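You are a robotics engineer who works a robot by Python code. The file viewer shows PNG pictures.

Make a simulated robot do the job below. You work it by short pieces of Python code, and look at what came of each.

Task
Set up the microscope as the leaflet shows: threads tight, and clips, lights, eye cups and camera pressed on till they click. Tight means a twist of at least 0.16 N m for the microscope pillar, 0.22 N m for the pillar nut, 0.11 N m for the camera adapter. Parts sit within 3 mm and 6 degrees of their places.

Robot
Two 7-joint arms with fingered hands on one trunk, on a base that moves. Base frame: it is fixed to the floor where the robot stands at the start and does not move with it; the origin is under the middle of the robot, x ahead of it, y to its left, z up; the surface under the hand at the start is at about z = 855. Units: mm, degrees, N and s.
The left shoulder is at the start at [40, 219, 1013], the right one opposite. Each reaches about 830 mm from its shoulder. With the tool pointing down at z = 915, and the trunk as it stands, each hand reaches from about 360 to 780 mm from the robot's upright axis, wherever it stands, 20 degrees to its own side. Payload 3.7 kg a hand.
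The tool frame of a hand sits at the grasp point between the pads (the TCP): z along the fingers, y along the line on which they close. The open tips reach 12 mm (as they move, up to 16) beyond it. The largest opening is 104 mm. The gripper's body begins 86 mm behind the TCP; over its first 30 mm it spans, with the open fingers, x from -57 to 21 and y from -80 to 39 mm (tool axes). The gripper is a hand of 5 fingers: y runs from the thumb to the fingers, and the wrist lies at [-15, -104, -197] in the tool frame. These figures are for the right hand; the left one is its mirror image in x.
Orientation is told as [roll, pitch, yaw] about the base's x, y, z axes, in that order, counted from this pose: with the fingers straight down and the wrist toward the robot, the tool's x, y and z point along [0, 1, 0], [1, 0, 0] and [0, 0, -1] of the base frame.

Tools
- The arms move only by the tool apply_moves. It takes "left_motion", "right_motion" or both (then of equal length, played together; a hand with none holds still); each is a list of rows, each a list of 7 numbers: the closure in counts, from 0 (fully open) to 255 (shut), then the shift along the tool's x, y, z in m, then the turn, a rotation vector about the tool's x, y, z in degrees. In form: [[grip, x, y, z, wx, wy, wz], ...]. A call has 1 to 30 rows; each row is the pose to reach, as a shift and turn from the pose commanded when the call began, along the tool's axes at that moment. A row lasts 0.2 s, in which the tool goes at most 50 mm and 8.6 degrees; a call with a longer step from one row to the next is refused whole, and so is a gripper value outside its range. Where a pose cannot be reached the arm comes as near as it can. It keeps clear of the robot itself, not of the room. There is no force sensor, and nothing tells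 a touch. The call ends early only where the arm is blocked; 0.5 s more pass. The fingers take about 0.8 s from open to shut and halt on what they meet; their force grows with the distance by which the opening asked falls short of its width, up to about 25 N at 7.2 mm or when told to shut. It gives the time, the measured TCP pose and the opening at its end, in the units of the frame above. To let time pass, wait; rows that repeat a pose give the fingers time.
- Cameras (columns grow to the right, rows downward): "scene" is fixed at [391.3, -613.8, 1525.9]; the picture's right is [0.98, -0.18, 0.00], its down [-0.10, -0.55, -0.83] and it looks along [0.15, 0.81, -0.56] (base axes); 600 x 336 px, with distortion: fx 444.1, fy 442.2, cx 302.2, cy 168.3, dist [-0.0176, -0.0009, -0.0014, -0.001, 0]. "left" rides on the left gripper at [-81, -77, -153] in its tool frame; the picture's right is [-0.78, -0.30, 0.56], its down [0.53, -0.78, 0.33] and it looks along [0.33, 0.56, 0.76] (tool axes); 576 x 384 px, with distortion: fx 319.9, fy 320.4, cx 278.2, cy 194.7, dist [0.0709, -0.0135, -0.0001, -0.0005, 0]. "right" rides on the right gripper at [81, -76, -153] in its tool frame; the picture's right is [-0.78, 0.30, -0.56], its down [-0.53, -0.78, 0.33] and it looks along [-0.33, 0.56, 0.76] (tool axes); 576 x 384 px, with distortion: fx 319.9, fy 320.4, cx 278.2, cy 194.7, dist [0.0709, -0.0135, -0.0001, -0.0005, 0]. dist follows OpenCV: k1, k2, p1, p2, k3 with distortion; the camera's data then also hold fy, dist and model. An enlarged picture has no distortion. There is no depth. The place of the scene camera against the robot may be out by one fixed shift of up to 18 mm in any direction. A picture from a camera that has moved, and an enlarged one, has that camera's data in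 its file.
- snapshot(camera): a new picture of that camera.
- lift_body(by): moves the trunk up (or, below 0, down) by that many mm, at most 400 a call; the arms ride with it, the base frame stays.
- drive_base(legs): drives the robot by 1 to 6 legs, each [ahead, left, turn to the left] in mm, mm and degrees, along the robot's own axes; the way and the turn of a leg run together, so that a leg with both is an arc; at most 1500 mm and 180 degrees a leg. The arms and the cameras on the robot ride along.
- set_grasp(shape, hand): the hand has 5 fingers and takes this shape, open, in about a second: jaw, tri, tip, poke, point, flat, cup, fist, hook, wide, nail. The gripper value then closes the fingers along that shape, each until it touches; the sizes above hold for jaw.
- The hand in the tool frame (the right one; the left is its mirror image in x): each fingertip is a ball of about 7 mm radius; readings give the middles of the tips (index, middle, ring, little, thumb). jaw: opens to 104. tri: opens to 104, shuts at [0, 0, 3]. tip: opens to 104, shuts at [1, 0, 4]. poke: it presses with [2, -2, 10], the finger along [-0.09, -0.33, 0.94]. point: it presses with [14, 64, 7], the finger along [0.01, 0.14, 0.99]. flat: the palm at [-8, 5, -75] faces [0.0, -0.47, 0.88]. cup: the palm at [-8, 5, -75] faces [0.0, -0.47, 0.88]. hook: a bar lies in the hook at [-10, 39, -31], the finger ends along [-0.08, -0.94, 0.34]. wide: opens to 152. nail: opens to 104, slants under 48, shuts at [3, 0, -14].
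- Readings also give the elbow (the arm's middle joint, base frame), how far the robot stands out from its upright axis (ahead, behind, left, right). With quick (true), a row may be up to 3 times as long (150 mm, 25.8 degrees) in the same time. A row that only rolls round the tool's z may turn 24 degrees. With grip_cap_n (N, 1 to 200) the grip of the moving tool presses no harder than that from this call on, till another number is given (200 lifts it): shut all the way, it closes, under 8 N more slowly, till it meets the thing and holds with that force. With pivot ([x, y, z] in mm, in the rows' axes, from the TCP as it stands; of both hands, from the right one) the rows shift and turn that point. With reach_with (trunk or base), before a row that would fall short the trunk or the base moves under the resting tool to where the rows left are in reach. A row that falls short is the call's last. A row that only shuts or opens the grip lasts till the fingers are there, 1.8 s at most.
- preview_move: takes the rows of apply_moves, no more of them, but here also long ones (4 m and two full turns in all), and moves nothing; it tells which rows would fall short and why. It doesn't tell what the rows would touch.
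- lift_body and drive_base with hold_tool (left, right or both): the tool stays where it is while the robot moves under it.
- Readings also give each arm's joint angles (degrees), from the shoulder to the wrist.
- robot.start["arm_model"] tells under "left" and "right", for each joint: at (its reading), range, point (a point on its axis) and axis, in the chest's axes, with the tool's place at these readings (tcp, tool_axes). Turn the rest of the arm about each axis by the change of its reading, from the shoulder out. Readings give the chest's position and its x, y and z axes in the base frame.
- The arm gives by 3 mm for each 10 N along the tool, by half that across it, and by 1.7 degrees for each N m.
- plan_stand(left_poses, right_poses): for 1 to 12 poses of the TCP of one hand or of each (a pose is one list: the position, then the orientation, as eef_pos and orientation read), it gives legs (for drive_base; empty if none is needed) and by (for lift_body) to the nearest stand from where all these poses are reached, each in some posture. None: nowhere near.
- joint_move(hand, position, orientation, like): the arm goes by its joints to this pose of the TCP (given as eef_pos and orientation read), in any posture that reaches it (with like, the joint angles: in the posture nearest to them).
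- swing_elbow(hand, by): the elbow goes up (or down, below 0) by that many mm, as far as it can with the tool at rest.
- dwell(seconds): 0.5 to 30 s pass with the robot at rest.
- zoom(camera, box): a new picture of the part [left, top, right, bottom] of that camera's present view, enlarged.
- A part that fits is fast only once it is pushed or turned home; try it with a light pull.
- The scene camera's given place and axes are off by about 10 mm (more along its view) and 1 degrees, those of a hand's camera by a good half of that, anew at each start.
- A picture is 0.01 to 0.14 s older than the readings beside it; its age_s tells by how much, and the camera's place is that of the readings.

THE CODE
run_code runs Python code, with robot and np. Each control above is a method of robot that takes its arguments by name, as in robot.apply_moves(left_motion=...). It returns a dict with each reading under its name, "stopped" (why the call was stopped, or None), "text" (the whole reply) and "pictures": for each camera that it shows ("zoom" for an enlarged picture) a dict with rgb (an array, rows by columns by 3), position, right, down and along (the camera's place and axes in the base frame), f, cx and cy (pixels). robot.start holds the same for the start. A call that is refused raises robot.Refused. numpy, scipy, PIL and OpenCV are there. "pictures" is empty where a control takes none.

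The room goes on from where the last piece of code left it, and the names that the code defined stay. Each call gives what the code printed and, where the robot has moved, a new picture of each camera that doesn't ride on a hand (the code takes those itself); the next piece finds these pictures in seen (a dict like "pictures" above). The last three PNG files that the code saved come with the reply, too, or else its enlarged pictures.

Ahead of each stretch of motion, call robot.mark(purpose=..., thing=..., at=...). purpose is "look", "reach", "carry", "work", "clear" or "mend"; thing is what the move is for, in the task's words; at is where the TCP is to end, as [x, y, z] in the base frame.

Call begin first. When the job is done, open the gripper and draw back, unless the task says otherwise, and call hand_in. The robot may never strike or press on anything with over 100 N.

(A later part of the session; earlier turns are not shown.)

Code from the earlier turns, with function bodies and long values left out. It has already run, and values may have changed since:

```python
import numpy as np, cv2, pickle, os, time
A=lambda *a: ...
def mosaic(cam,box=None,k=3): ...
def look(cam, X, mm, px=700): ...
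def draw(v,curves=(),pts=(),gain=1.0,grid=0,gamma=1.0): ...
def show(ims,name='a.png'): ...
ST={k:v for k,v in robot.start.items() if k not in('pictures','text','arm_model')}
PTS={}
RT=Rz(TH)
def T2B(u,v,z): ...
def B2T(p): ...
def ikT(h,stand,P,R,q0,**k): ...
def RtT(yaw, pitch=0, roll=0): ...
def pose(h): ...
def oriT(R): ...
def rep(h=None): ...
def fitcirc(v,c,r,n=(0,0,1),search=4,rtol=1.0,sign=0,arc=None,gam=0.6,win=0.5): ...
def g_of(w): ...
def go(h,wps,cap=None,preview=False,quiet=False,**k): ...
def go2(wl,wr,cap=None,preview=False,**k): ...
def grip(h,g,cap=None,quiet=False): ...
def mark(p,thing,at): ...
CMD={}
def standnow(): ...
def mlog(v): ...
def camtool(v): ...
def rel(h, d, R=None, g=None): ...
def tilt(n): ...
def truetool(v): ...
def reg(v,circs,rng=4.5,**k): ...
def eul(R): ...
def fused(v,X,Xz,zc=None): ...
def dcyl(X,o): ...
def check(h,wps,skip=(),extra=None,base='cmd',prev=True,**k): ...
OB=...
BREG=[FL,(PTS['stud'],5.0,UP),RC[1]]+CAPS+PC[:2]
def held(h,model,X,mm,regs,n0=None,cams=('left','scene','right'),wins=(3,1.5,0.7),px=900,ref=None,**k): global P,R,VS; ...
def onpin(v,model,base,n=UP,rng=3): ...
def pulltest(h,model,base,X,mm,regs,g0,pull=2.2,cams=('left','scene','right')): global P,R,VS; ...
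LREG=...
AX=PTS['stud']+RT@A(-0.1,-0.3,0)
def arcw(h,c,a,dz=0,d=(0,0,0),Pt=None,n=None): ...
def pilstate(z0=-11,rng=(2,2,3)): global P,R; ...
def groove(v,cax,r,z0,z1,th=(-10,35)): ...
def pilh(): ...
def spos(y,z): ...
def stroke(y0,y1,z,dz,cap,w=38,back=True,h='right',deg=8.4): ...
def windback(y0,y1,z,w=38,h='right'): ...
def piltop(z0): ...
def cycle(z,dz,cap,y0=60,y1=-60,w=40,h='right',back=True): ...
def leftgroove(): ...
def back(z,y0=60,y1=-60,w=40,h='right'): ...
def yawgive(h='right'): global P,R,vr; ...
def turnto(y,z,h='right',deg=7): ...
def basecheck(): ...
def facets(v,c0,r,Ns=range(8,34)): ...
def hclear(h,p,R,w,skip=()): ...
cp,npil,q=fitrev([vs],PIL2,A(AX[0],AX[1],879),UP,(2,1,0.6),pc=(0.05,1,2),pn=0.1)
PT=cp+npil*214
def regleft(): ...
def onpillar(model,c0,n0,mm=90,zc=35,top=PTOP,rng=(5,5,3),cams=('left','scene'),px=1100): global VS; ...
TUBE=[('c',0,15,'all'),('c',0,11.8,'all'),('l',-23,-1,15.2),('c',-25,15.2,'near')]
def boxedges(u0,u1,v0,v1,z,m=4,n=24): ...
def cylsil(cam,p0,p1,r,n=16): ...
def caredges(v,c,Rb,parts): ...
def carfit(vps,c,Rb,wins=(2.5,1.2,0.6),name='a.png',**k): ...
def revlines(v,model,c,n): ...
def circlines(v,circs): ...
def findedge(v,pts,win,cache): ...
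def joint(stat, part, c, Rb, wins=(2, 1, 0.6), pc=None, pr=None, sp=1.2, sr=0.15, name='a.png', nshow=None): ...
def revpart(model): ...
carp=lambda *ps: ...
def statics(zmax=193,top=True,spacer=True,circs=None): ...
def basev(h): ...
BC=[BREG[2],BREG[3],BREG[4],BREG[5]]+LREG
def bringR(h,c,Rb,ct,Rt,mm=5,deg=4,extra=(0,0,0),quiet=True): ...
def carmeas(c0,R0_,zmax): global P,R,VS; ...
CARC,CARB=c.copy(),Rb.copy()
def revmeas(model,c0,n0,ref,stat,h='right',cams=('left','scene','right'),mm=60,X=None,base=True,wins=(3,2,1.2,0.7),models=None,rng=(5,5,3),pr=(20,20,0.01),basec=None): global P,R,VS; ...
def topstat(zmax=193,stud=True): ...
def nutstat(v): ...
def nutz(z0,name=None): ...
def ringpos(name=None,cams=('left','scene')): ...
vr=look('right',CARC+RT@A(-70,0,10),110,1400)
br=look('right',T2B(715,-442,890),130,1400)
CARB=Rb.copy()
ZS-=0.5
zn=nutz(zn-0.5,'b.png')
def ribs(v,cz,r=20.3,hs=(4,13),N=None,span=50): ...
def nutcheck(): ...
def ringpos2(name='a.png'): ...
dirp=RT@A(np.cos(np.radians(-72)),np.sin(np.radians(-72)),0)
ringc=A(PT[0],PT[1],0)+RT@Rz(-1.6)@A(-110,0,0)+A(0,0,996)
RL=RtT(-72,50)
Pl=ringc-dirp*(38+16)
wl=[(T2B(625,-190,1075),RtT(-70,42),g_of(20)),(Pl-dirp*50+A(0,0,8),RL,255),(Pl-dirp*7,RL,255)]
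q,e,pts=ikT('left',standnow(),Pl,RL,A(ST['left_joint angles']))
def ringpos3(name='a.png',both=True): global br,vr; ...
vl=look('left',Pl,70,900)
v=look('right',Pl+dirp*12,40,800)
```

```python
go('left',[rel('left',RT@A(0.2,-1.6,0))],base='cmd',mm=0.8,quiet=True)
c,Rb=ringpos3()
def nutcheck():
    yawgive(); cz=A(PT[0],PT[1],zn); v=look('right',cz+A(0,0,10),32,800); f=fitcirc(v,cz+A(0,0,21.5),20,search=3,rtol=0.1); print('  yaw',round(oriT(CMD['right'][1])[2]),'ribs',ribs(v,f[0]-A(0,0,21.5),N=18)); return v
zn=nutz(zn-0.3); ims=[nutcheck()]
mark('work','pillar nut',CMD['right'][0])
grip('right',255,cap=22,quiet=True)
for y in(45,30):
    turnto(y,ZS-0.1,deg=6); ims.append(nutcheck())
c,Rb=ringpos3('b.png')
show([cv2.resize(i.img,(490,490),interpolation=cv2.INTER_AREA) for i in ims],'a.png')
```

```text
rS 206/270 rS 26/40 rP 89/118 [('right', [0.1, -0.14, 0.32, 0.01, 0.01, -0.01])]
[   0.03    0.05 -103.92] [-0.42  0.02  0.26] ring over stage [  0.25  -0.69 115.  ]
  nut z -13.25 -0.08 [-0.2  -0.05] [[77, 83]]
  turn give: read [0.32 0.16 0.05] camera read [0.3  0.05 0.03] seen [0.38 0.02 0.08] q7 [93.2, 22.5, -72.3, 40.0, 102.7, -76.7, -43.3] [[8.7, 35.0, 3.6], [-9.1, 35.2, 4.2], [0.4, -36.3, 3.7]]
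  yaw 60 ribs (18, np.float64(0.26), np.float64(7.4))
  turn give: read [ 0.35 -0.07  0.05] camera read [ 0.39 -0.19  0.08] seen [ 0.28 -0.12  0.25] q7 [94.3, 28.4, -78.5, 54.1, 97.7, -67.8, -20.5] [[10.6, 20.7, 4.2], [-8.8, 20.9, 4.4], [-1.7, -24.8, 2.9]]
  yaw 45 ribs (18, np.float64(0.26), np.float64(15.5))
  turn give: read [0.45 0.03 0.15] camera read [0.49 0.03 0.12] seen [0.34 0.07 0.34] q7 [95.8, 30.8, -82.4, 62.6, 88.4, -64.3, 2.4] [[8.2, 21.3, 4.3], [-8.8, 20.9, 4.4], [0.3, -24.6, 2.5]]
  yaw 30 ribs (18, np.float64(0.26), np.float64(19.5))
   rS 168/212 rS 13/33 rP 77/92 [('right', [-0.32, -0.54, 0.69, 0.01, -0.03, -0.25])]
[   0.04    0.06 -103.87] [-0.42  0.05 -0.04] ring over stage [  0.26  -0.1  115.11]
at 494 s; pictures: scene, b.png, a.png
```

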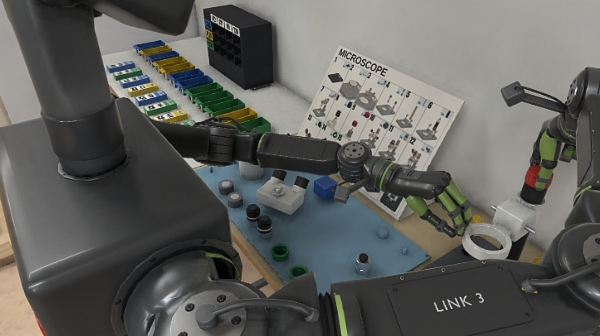

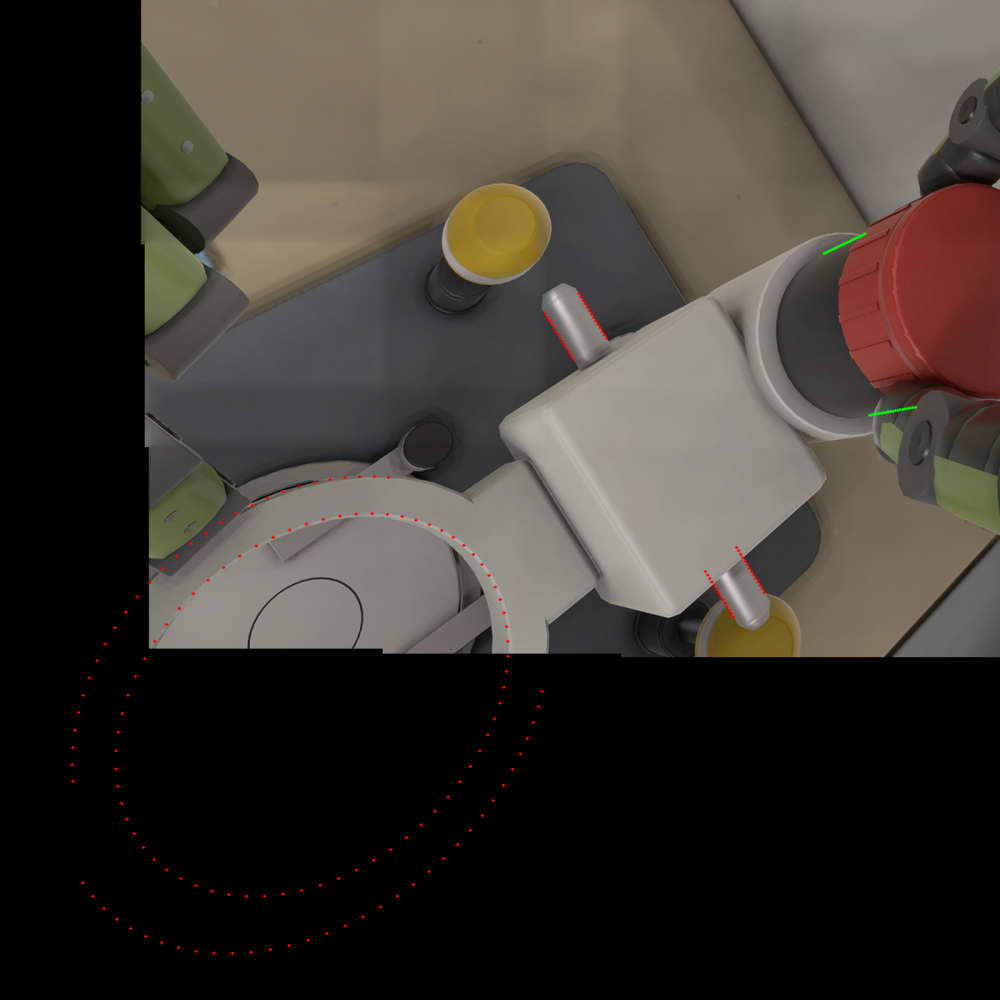

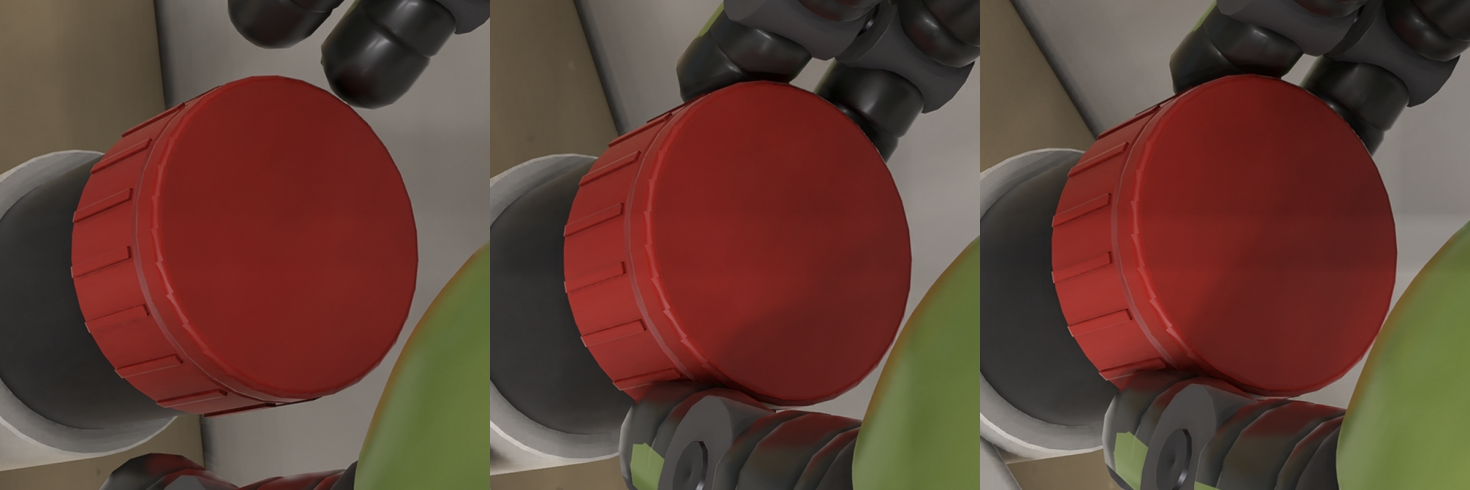

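```python
def nutcheck():
    yawgive(); cz=A(PT[0],PT[1],zn); v=look('right',cz+A(0,0,10),32,800); f=fitcirc(v,cz+A(0,0,21.5),20,search=3,rtol=0.1); r=ribs(v,f[0]-A(0,0,21.5),N=18); print('  yaw',round(oriT(CMD['right'][1])[2]),'ribs',r); return v,r[2]
ph=19.5; ims=[]
for y in(15,0,-15,-30,-45):
    turnto(y,ZS-0.2,deg=6); v,p=nutcheck(); ims.append(v); turned=(ph-p+2)%20-2; ph=p; print('  nut turned',round(turned,1))
    if turned<6: break
show([cv2.resize(i.img,(390,390),interpolation=cv2.INTER_AREA) for i in ims],'a.png')
```

```text
turn give: read [-0.07 -0.12  0.15] camera read [-0.14  0.06  0.19] seen [-0.08 -0.03  0.16] q7 [98.9, 31.0, -88.0, 68.2, 79.6, -64.8, 24.9] [[8.2, 21.3, 4.3], [-8.8, 20.9, 4.4], [-1.0, -25.1, 3.3]]
  yaw 15 ribs (18, np.float64(0.24), np.float64(5.3))
  nut turned 14.2
  turn give: read [-0.2  -0.    0.45] camera read [-0.09 -0.18  0.52] seen [-0.04 -0.2   0.56] q7 [100.4, 29.3, -90.6, 70.9, 71.6, -69.6, 44.6] [[8.2, 21.3, 4.3], [-8.8, 20.9, 4.4], [-1.6, -24.3, 3.1]]
  yaw 0 ribs (18, np.float64(0.26), np.float64(12.5))
  nut turned 12.8
  turn give: read [ 0.24 -0.27  0.25] camera read [ 0.12 -0.25  0.17] seen [ 0.08 -0.35  0.19] q7 [102.7, 25.9, -94.4, 70.0, 68.0, -75.8, 61.7] [[10.5, 20.7, 5.5], [-8.8, 20.9, 4.4], [-1.6, -24.3, 3.1]]
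  yaw -15 ribs (18, np.float64(0.26), np.float64(17.4))
  nut turned 15.1
  turn give: read [ 0.07 -0.27  0.55] camera read [-0.01 -0.2   0.56] seen [ 0.05 -0.27  0.5 ] q7 [103.1, 21.3, -95.4, 66.1, 65.4, -83.8, 74.9] [[10.5, 20.7, 5.5], [-8.8, 20.9, 4.4], [-1.2, -25.2, 2.9]]
  yaw -30 ribs (18, np.float64(0.24), np.float64(3.3))
  nut turned 14.1
  turn give: read [ 0.   -0.14  0.75] camera read [ 0.06 -0.12  0.63] seen [ 0.   -0.25  0.75] q7 [102.7, 15.7, -95.8, 58.9, 64.5, -91.8, 85.7] [[10.5, 20.7, 5.5], [-8.8, 20.9, 4.4], [-0.4, -25.5, 2.7]]
  yaw -45 ribs (18, np.float64(0.24), np.float64(10.8))
  nut turned 12.5
at 500 s; pictures: scene, a.png
```

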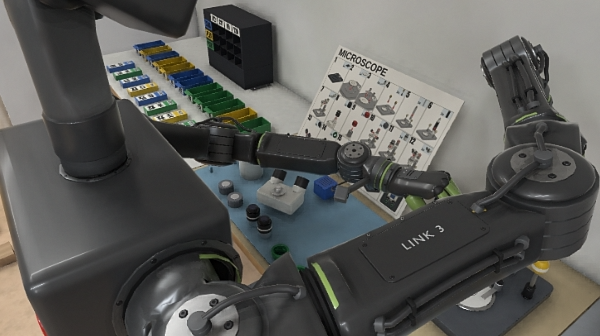

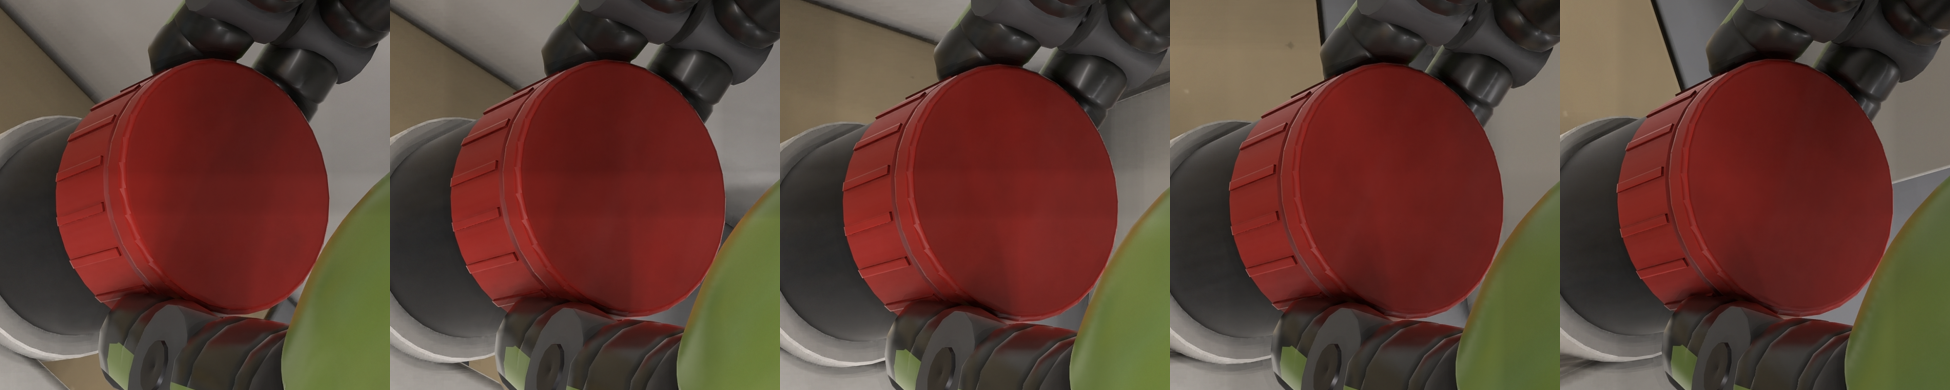

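```python
turnto(-58,ZS-0.2,deg=5); v,p=nutcheck(); turned=(ph-p+2)%20-2; ph=p; print('  nut turned',round(turned,1))
basecheck(); print(B2T(pose('left')[0]-CMD['left'][0]))
vs=look('scene',T2B(720,-442,900),130,1100); show(draw(vs,circlines(vs,BC),gamma=0.8),'a.png')
```

```text
turn give: read [-0.08 -0.05  0.95] camera read [-0.19  0.01  1.04] seen [-0.26 -0.07  1.18] q7 [102.5, 9.9, -97.5, 49.8, 65.5, -97.0, 93.1] [[10.5, 20.7, 5.5], [-8.8, 20.9, 4.4], [-1.3, -24.2, 2.9]]
  yaw -58 ribs (18, np.float64(0.23), np.float64(19.1))
  nut turned 11.7
  base [(array([ 0.14, -0.02]), 1.0), (array([ 0.6 , -5.05]), 0.3), (array([1.14, 0.52]), 0.61)]
[-1.25  0.98  0.4 ]
at 501 s; pictures: scene, a.png
```

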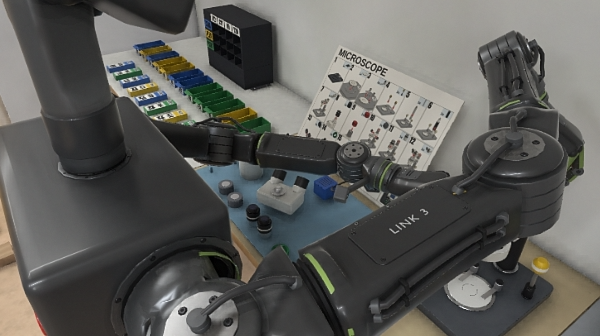

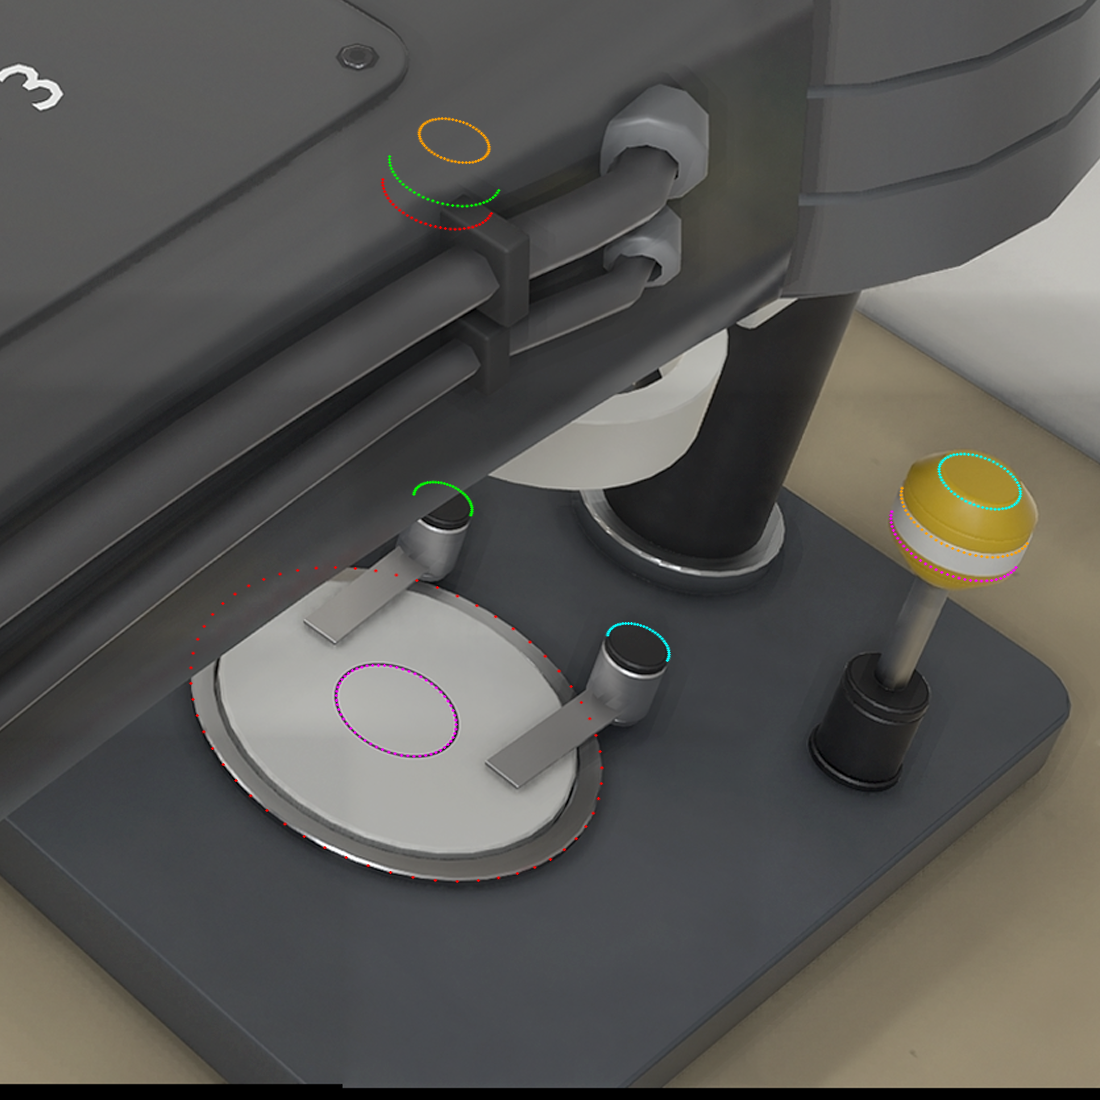

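```python
import inspect
import os
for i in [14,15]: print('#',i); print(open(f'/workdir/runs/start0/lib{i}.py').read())
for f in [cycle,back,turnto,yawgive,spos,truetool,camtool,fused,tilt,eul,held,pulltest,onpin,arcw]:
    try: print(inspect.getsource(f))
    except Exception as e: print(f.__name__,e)
rep()
show([mosaic('scene',k=2)],'a.png'); show([mosaic('left',k=1.5),mosaic('right',k=1.5)],'b.png')
```

```text
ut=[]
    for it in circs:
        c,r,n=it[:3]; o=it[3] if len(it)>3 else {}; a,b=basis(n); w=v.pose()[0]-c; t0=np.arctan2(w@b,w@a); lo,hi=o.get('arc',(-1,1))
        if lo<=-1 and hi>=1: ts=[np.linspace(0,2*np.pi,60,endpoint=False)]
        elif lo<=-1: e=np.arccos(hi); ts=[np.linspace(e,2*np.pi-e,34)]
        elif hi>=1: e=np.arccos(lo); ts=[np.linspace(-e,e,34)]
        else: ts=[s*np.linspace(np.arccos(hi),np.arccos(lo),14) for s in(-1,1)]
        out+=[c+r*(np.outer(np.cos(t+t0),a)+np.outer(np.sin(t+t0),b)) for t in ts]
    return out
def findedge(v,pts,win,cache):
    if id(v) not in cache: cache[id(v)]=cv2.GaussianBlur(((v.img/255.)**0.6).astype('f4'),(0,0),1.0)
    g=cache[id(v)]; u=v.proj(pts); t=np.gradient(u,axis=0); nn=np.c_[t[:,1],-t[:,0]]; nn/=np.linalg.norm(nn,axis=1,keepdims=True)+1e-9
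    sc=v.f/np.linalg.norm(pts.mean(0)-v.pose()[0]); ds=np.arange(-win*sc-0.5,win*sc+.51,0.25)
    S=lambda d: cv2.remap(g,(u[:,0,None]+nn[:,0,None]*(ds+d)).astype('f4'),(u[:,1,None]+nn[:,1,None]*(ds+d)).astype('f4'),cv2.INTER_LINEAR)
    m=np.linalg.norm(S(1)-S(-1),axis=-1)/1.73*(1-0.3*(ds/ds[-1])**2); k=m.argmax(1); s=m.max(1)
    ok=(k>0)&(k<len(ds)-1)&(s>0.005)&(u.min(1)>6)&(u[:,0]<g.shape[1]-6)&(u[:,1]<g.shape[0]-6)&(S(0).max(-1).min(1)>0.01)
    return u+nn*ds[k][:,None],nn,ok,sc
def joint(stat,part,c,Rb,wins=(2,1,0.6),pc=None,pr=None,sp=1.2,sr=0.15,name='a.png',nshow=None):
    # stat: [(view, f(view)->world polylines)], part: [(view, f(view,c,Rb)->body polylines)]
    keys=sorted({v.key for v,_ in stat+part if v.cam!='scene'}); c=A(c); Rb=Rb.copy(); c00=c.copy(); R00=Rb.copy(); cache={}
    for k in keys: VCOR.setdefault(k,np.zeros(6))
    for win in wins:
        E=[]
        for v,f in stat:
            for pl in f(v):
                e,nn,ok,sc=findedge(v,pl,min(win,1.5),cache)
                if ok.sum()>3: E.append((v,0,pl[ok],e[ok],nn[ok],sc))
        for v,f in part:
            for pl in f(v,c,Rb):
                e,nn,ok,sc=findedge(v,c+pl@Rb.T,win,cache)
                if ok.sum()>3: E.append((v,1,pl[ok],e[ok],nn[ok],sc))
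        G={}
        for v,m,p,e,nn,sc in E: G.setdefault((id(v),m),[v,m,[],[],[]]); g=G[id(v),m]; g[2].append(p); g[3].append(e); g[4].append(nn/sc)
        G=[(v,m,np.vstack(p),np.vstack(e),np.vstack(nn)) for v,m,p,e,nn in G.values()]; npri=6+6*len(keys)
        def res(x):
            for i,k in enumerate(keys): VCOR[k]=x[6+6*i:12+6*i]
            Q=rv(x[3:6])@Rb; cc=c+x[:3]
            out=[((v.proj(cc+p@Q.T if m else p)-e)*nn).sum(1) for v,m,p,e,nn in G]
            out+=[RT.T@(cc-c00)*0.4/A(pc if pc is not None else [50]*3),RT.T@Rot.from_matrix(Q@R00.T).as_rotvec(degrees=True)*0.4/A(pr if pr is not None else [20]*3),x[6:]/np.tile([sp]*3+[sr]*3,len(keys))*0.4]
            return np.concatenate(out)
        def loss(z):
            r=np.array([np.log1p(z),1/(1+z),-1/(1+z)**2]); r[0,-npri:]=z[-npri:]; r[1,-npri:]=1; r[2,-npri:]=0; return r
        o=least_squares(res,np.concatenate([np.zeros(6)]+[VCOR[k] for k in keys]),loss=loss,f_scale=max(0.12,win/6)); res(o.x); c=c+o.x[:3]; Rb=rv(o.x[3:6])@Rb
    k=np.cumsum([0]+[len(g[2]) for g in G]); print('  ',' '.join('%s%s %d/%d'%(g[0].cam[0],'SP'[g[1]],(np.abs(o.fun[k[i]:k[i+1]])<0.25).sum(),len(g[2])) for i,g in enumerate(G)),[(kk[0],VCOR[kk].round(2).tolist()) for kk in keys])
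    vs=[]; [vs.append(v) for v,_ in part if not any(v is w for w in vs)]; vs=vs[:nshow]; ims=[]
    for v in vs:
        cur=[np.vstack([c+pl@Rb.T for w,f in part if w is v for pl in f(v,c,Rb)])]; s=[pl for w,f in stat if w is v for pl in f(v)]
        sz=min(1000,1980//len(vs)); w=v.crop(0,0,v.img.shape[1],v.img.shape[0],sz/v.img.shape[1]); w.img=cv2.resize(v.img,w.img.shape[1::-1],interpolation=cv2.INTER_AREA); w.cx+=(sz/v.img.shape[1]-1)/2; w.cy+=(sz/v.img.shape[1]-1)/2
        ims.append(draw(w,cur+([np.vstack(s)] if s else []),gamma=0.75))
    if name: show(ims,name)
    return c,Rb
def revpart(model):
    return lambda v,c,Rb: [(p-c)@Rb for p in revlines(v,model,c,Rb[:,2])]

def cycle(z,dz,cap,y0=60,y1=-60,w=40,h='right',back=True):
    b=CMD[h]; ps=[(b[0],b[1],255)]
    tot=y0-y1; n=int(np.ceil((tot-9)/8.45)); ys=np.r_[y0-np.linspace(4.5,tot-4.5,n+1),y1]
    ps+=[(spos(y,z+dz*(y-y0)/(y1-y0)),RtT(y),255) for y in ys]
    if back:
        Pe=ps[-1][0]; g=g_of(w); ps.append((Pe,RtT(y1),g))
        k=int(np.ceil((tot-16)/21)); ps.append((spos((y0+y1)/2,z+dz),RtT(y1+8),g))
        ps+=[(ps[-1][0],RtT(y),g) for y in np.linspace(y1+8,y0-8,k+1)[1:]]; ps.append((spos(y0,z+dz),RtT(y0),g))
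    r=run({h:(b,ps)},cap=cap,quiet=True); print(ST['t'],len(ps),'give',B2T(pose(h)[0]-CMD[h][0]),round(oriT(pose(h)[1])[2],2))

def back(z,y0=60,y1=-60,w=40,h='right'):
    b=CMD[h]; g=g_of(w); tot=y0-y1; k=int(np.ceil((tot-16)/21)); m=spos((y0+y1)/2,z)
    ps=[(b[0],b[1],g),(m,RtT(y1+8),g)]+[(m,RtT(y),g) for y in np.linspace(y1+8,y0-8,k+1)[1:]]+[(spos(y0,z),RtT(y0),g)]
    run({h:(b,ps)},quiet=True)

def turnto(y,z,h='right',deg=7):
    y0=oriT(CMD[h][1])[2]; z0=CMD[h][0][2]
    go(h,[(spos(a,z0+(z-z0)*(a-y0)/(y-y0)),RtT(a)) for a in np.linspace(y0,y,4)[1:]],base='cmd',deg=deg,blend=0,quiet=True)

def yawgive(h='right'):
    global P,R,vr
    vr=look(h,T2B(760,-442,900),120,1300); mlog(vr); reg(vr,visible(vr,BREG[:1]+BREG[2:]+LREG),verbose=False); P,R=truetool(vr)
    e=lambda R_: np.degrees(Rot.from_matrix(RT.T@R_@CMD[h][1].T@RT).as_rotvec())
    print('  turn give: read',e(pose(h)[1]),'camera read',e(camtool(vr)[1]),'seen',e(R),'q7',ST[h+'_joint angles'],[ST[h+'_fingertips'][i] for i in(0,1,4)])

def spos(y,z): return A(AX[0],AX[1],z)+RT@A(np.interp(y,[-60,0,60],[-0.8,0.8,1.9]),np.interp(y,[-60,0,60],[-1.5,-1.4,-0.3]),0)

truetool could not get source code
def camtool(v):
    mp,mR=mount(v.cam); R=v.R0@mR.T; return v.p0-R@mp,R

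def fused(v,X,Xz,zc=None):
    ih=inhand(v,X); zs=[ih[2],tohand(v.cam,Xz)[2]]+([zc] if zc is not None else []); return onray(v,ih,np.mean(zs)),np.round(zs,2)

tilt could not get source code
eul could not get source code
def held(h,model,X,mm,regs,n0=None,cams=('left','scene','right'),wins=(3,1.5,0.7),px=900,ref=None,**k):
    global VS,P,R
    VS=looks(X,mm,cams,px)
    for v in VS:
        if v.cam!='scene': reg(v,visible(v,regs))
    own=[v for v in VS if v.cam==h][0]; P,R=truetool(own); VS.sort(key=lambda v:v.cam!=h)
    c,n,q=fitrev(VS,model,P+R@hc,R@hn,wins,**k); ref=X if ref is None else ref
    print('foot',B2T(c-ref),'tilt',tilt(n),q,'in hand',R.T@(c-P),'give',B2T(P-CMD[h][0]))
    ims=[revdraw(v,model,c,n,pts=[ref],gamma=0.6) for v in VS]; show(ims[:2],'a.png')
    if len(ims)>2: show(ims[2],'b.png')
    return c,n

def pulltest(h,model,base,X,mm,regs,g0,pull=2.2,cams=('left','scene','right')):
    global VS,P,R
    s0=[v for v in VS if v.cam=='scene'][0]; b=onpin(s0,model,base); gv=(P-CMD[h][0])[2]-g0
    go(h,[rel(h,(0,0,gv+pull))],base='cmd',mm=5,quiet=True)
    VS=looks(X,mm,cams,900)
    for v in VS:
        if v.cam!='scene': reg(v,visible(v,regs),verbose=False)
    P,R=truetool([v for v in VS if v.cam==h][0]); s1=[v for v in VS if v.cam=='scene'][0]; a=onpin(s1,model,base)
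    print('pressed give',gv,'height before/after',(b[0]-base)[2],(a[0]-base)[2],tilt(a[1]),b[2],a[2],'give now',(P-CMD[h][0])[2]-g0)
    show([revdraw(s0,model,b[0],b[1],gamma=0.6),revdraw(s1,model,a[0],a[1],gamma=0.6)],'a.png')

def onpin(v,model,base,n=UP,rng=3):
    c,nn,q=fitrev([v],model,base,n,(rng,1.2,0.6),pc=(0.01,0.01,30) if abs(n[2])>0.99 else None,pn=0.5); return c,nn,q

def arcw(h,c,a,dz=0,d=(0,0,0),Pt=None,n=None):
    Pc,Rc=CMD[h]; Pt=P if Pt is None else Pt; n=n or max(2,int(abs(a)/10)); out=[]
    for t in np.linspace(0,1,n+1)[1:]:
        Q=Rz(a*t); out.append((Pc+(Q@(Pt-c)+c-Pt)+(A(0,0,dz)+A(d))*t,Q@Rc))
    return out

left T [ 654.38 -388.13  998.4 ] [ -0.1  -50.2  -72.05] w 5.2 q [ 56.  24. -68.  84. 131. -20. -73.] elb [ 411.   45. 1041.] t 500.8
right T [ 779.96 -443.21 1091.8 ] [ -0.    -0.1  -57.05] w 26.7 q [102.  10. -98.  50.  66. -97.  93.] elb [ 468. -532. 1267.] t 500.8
at 501 s; pictures: a.png, b.png
```

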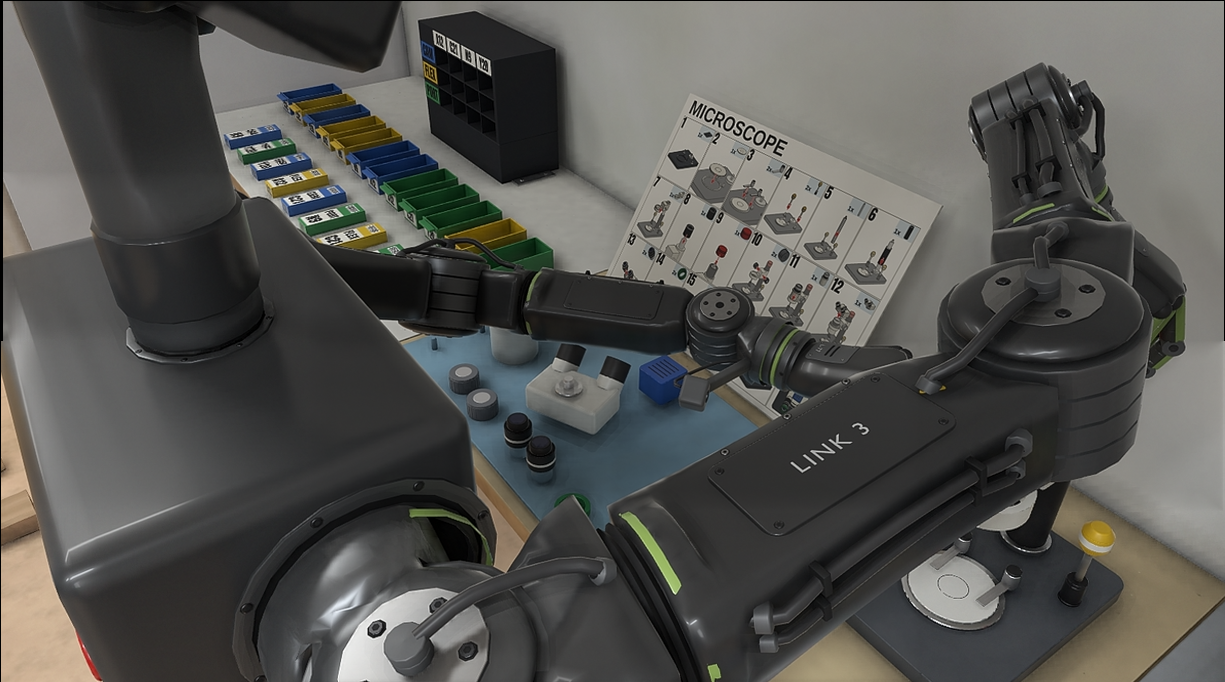

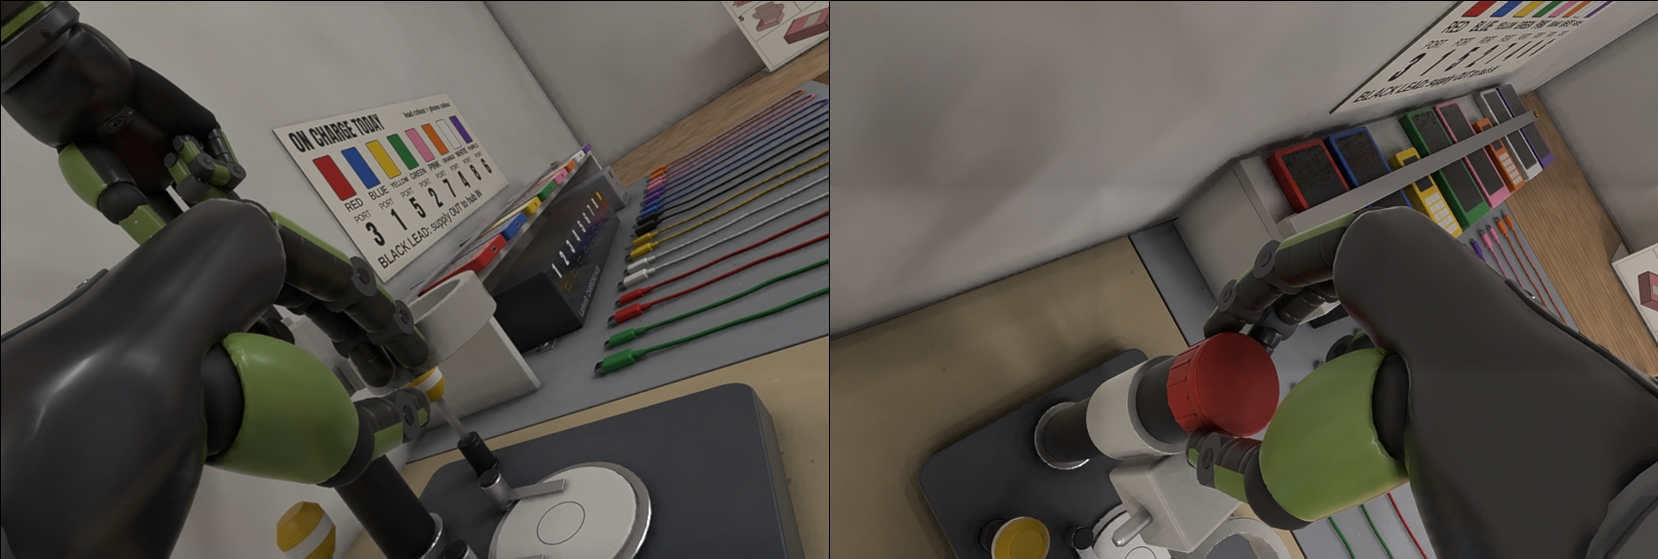

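```python
print(sorted(os.listdir('.')))
print({k:B2T(v).round(1).tolist() for k,v in PTS.items()})
print(OB); print(TUBE); print(dirp, B2T(dirp)); print(BC)
```

```text
['.link', '.mark', '.new', '.shown', 'a.png', 'b.png', 'c.png', 'lib.py', 'lib10.py', 'lib11.py', 'lib12.py', 'lib13.py', 'lib14.py', 'lib15.py', 'lib2.py', 'lib3.py', 'lib4.py', 'lib5.py', 'lib6.py', 'lib7.py', 'lib8.py', 'lib9.py', 'now.json', 'pics', 'printed.txt']
{'scrNR': [418.7, -323.5, 855.5], 'pil': [659.3, -291.1, 1068.1], 'stud': [781.7, -441.9, 895.3], 'lpR': [751.6, -509.7, 891.1], 'cpL': [718.9, -414.6, 886.0], 'cpR': [718.6, -468.7, 886.0], 'hstud': [521.7, -21.1, 917.6], 'adap': [555.1, -275.4, 893.5], 'nut': [484.9, -283.1, 875.2], 'knA': [454.0, 112.6, 875.8], 'knB': [448.2, 55.1, 875.8], 'cl1': [680.9, 95.9, 871.4], 'cl2': [680.6, 47.7, 871.4], 'plate': [639.0, 179.4, 868.0], 'body': [539.3, 137.7, 954.2], 'sleeve': [632.7, -130.9, 909.6], 'spL': [659.5, -226.1, 963.6], 'spS': [506.7, -212.4, 887.4], 'ey1': [447.6, -32.8, 902.6], 'ey2': [447.9, -80.1, 902.7], 'cup1': [442.0, -149.4, 870.2], 'cup2': [439.1, -220.3, 870.2], 'scrFR': [692.3, -324.3, 855.5], 'L0': [767.1, -144.1, 931.8], 'L1': [767.0, -174.1, 931.9], 'L3': [852.2, -3.6, 1078.3], 'L5': [765.6, 57.9, 928.0], 'L6': [767.4, -12.5, 931.6], 'L7': [808.2, 63.2, 1001.9], 'L8': [861.9, 28.7, 1094.9], 'L11': [854.4, 63.0, 1081.9], 'L13': [764.8, 125.2, 926.2], 'L14': [807.2, -10.8, 1000.7], 'L16': [812.1, -74.1, 1009.3], 'L17': [851.3, 130.6, 1076.3], 'L21': [861.6, 171.9, 1093.8], 'L25': [807.7, 129.2, 1000.7], 'L26': [806.3, -111.8, 999.6], 'L27': [806.6, -44.8, 999.8], 'L28': [863.4, 95.6, 1097.4], 'L30': [850.9, 22.4, 1075.9], 'L31': [762.5, -44.1, 923.3], 'L32': [806.6, 23.9, 999.4], 'L33': [743.6, -105.5, 891.0], 'L35': [850.9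, 90.0, 1075.7], 'L36': [851.1, 158.2, 1075.6], 'L37': [807.1, 158.5, 999.4], 'L38': [806.9, 90.2, 999.6], 'L39': [763.5, 156.9, 923.8], 'L40': [762.8, 22.9, 923.5], 'L41': [741.9, -32.9, 887.4], 'L42': [760.3, -93.2, 919.9], 'L43': [794.2, -163.8, 979.0], 'L44': [791.5, -52.4, 973.5], 'L45': [841.7, -29.7, 1060.4], 'L47': [837.8, -52.1, 1053.8], 'L48': [794.6, -29.5, 979.0], 'L49': [763.3, 89.9, 923.9], 'L50': [839.6, 36.5, 1056.6], 'L52': [750.0, 106.8, 900.7], 'L54': [742.0, 34.5, 887.3], 'L56': [785.5, -104.5, 963.5], 'L57': [761.8, -114.5, 922.5], 'L58': [753.5, -162.4, 908.1], 'L59': [833.9, 140.3, 1045.9], 'L60': [787.2, 34.2, 965.6], 'L61': [795.7, -105.4, 981.1], 'L62': [798.3, 170.8, 984.1], 'L63': [733.7, -71.9, 873.6], 'L64': [786.4, 164.2, 963.7], 'L66': [834.8, 117.6, 1047.7], 'L67': [795.5, 96.2, 979.6], 'L69': [782.7, -183.5, 959.0], 'L70': [783.4, -160.9, 960.2], 'L71': [742.9, 178.2, 887.9], 'L72': [835.1, 16.2, 1048.8], 'L73': [761.0, -191.5, 921.5], 'L75': [767.1, -62.5, 931.4], 'L76': [774.2, 44.5, 943.1], 'L77': [784.6, -30.5, 961.7], 'L78': [737.9, 70.8, 880.0], 'L80': [740.6, 93.5, 884.6], 'L81': [779.7, 111.5, 952.2], 'L82': [776.5, -75.2, 947.9], 'L83': [827.4, -61.7, 1035.9], 'L84': [780.2, -125.1, 954.3], 'L85': [823.2, -4.5, 1028.3], 'L86': [837.2, 159.7, 1051.3], 'L88': [732.2, -17.2, 870.6], 'scrFL': [694.3, 232.2, 855.6], 'lpL': [752.1, -373.7, 891.0], 'h_tubeR': [587.8, -26.4, 920.6], 'h_tubeL': [563.4, 30.6, 920.3], 'h_nearR': [522.1, -70.8, 901.5], 'h_nearL': [486.1, 12.9, 901.0], 'h_farL': [533.1, 34.4, 901.1], 'h_farR': [568.6, -52.0, 902.6], 'h_botNR': [521.0, -71.7, 872.7], 'h_botNL': [485.0, 12.8, 872.6], 'hn_tubeR': [0.6, 0.3, 0.7], 'hn_tubeL': [0.6, 0.3, 0.7]}
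{'body': (539.3, 137.8, 27, 854, 954), 'bodyF': (539.3, 137.8, 35, 854, 918), 'knA': (454, 112.7, 18, 854, 876), 'knB': (448.2, 55.2, 18, 854, 876), 'cam': (660, -40, 30, 854, 892), 'adap': (555.2, -275.4, 14, 854, 894), 'ey1': (447.4, -32.8, 15, 854, 904), 'ey2': (447.8, -80, 15, 854, 904), 'cup1': (442, -149.3, 18, 854, 870), 'cup2': (439.2, -220.2, 18, 854, 870), 'clipL': (718.9, -414.4, 7, 870, 893), 'clipR': (718.7, -468.6, 7, 870, 893), 'flange': (781.8, -441.8, 24, 870, 880), 'ltR': (751.7, -509.6, 13, 870, 963), 'ltL': (752.2, -373.5, 13, 870, 963), 'pillar': (781.7, -442, 12.5, 870, 1079), 'pillarS': (781.7, -442, 5, 1079, 1093), 'spL': (781.7, -442, 18.8, 870, 988), 'head0': (np.float64(535.4187574975056), np.float64(-37.20487324649432), 28, 854, 903), 'head1': (np.float64(527.458218944643), np.float64(-18.85741343705149), 28, 854, 903), 'head2': (np.float64(519.4976803917805), np.float64(-0.5099536276086881), 28, 854, 903), 'headnearR': (np.float64(523.1558161116478), np.float64(-60.37170915275469), 11, 854, 903), 'headnearL': (np.float64(494.33841694339196), np.float64(6.58079243540647), 11, 854, 903), 'headfarL': (np.float64(531.9416674630818), np.float64(23.744178323407723), 11, 854, 903), 'headfarR': (np.float64(560.3969752604509), np.float64(-45.38291535426552), 11, 854, 903), 'headtubeR': (np.float64(584.5625462065291), np.float64(-27.79646670247544), 17, 890, 932), 'headtubeL': (np.float64(560.1429789683817), np.float64(29.231168653937928), 17, 890, 932), 'headS': (521.7, -21, 7, 854, 918), 'carS': (781.7, -442, 23, 988, 1044), 'carB': (741, -441.5, 25, 988, 1037), 'carR': (671.7, -441, 38, 988, 1008), 'pinL': (740, -406, 8, 1010, 1019), 'pinR': (740, -477, 8, 1010, 1019), 'spS': (781.7, -442, 18.8, 1044, 1079), 'nutN': (781.7, -442, 20.5, 1079, 1101)}
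[('c', 0, 15, 'all'), ('c', 0, 11.8, 'all'), ('l', -23, -1, 15.2), ('c', -25, 15.2, 'near')]
[ 0.68 -0.73  0.  ] [ 0.31 -0.95  0.  ]
[(array([ 794.81, -118.48,  873.6 ]), 46, array([0., 0., 1.]), {'sign': -1}), (array([826.52, -74.07, 892.8 ]), 6.75, array([0., 0., 1.]), {'sign': 1, 'arc': (-1, 0.1)}), (array([ 849.04, -123.31,  892.87]), 6.75, array([0., 0., 1.]), {'sign': 1, 'arc': (-1, 0.1)}), (array([ 794.81, -118.48,  876.1 ]), 13.39, array([0., 0., 1.]), {'sign': -1}), (array([839.5 , -23.  , 962.82]), 8.1, array([0., 0., 1.]), {}), (array([839.5 , -23.  , 945.72]), 13, array([0., 0., 1.]), {'arc': (0.1, 1)}), (array([839.5 , -23.  , 953.22]), 13, array([0., 0., 1.]), {'arc': (0.1, 1)}), (array([ 896.2 , -146.71,  962.89]), 8.1, array([0., 0., 1.]), {}), (array([ 896.2 , -146.71,  945.79]), 13, array([0., 0., 1.]), {'arc': (0.1, 1)}), (array([ 896.2 , -146.71,  953.29]), 13, array([0., 0., 1.]), {'arc': (0.1, 1)})]
at 501 s; pictures: none, as the robot has not moved
```

```python
mark('clear','pillar nut',A(AX[0],AX[1],1150))
grip('right',g_of(56),cap=22,quiet=True)
go('right',[rel('right',(0,0,45))],base='cmd',mm=25)
vr=look('right',CARC+RT@A(-60,0,10),110,1200); vs=look('scene',CARC+RT@A(-60,0,10),110,700); vl=look('left',CARC+RT@A(-60,0,10),110,700)
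show([vr,vs],'a.png')
```

```text
right T [ 778.16 -442.82 1137.2 ] [  0.     0.   -57.75] w 55.8 q [ 106.    8.  -96.   45.   66. -100.   89.] elb [ 465. -522. 1287.] t 503.3
   off from aim (table axes) [-2.7   0.89 -0.68] [0.   0.   0.25]
at 503 s; pictures: scene, a.png
```

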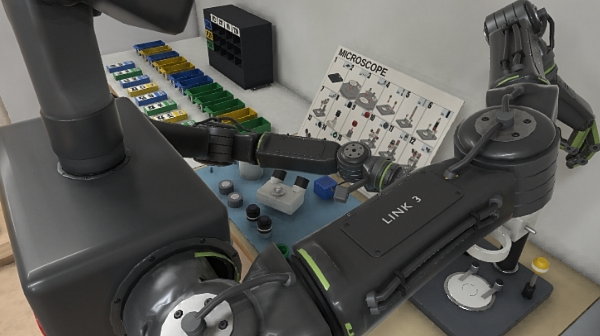

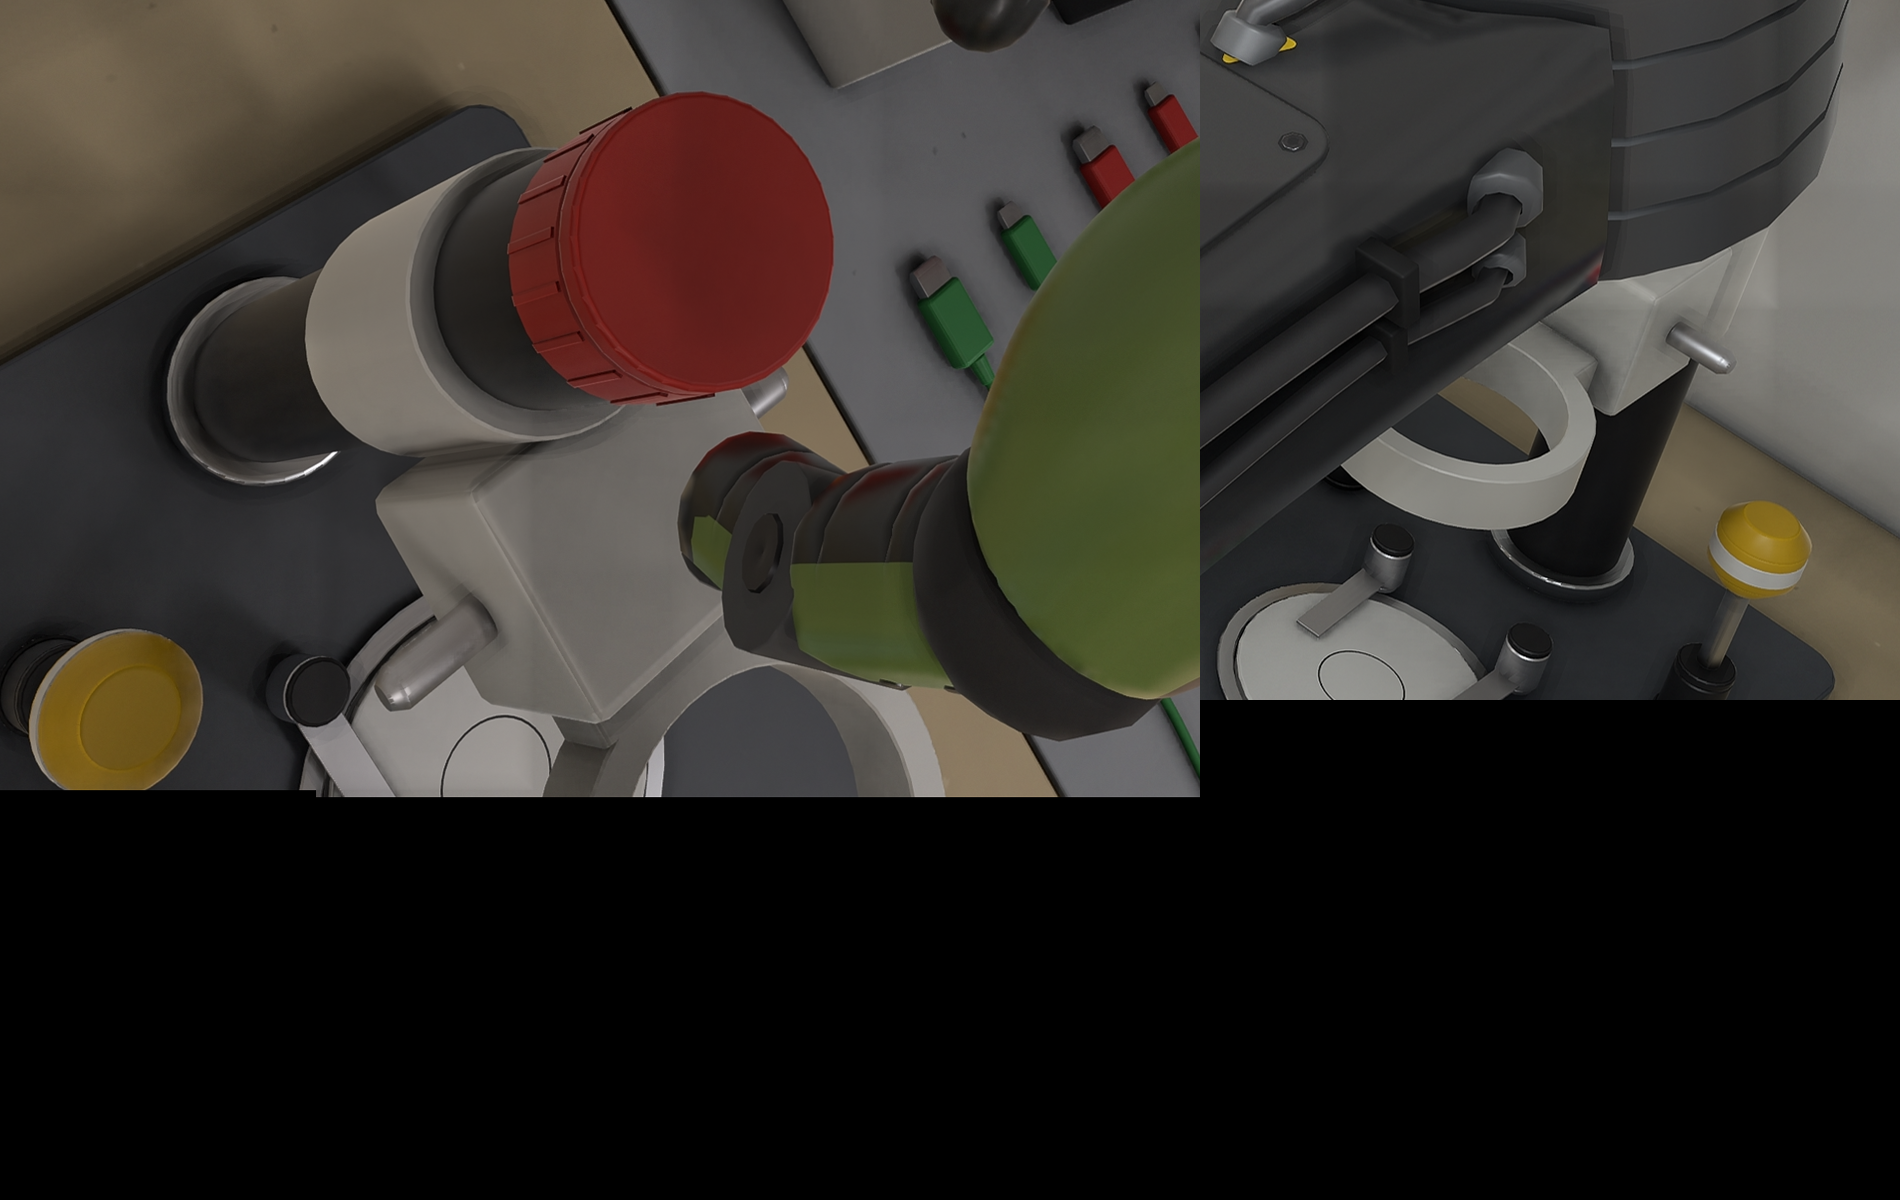

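```python
vs=look('scene',CARC+RT@A(-75,0,-20),100,1000); mlog(vr)
c,Rb=joint([],[(vs,carp('ring','pinR'))],A(PT[0],PT[1],CARC[2]),CARB,wins=(3.5,2,1.2,0.7,0.5),pc=(0.2,0.2,0.2),pr=(0.1,0.1,5),name='a.png')
print(B2T(c-PT),eul(Rb),'ring over stage',B2T(c+Rb@A(-110,0,0)-BREG[2][0]))
vr=look('right',CARC+RT@A(-30,20,-10),95,1400)
c2,Rb2=joint([(vr,lambda v:circlines(v,[BREG[5]]+LREG[:1])+revlines(v,[('l',170,190,18.8)],cp,npil))],[(vr,carp('ring','pinL','pinR','sleeve'))],A(PT[0],PT[1],CARC[2]),Rb,wins=(2.5,2,1.2,0.7,0.5),pc=(0.2,0.2,0.2),pr=(0.1,0.1,5),name='b.png')
print(B2T(c2-PT),eul(Rb2),'ring over stage',B2T(c2+Rb2@A(-110,0,0)-BREG[2][0]))
print(B2T(pose('left')[0]-CMD['left'][0]))
```

```text
sP 95/143 []
[   0.23    0.06 -103.58] [-0.46  0.13  0.12] ring over stage [  0.45  -0.41 115.56]
   rS 80/131 rP 82/101 [('right', [-1.76, -0.09, 0.61, 0.1, 0.05, 0.09])]
[   0.07   -0.15 -103.84] [-0.45  0.12 -0.05] ring over stage [  0.29  -0.29 115.29]
[-1.05 -1.2   0.2 ]
at 503 s; pictures: a.png, b.png
```

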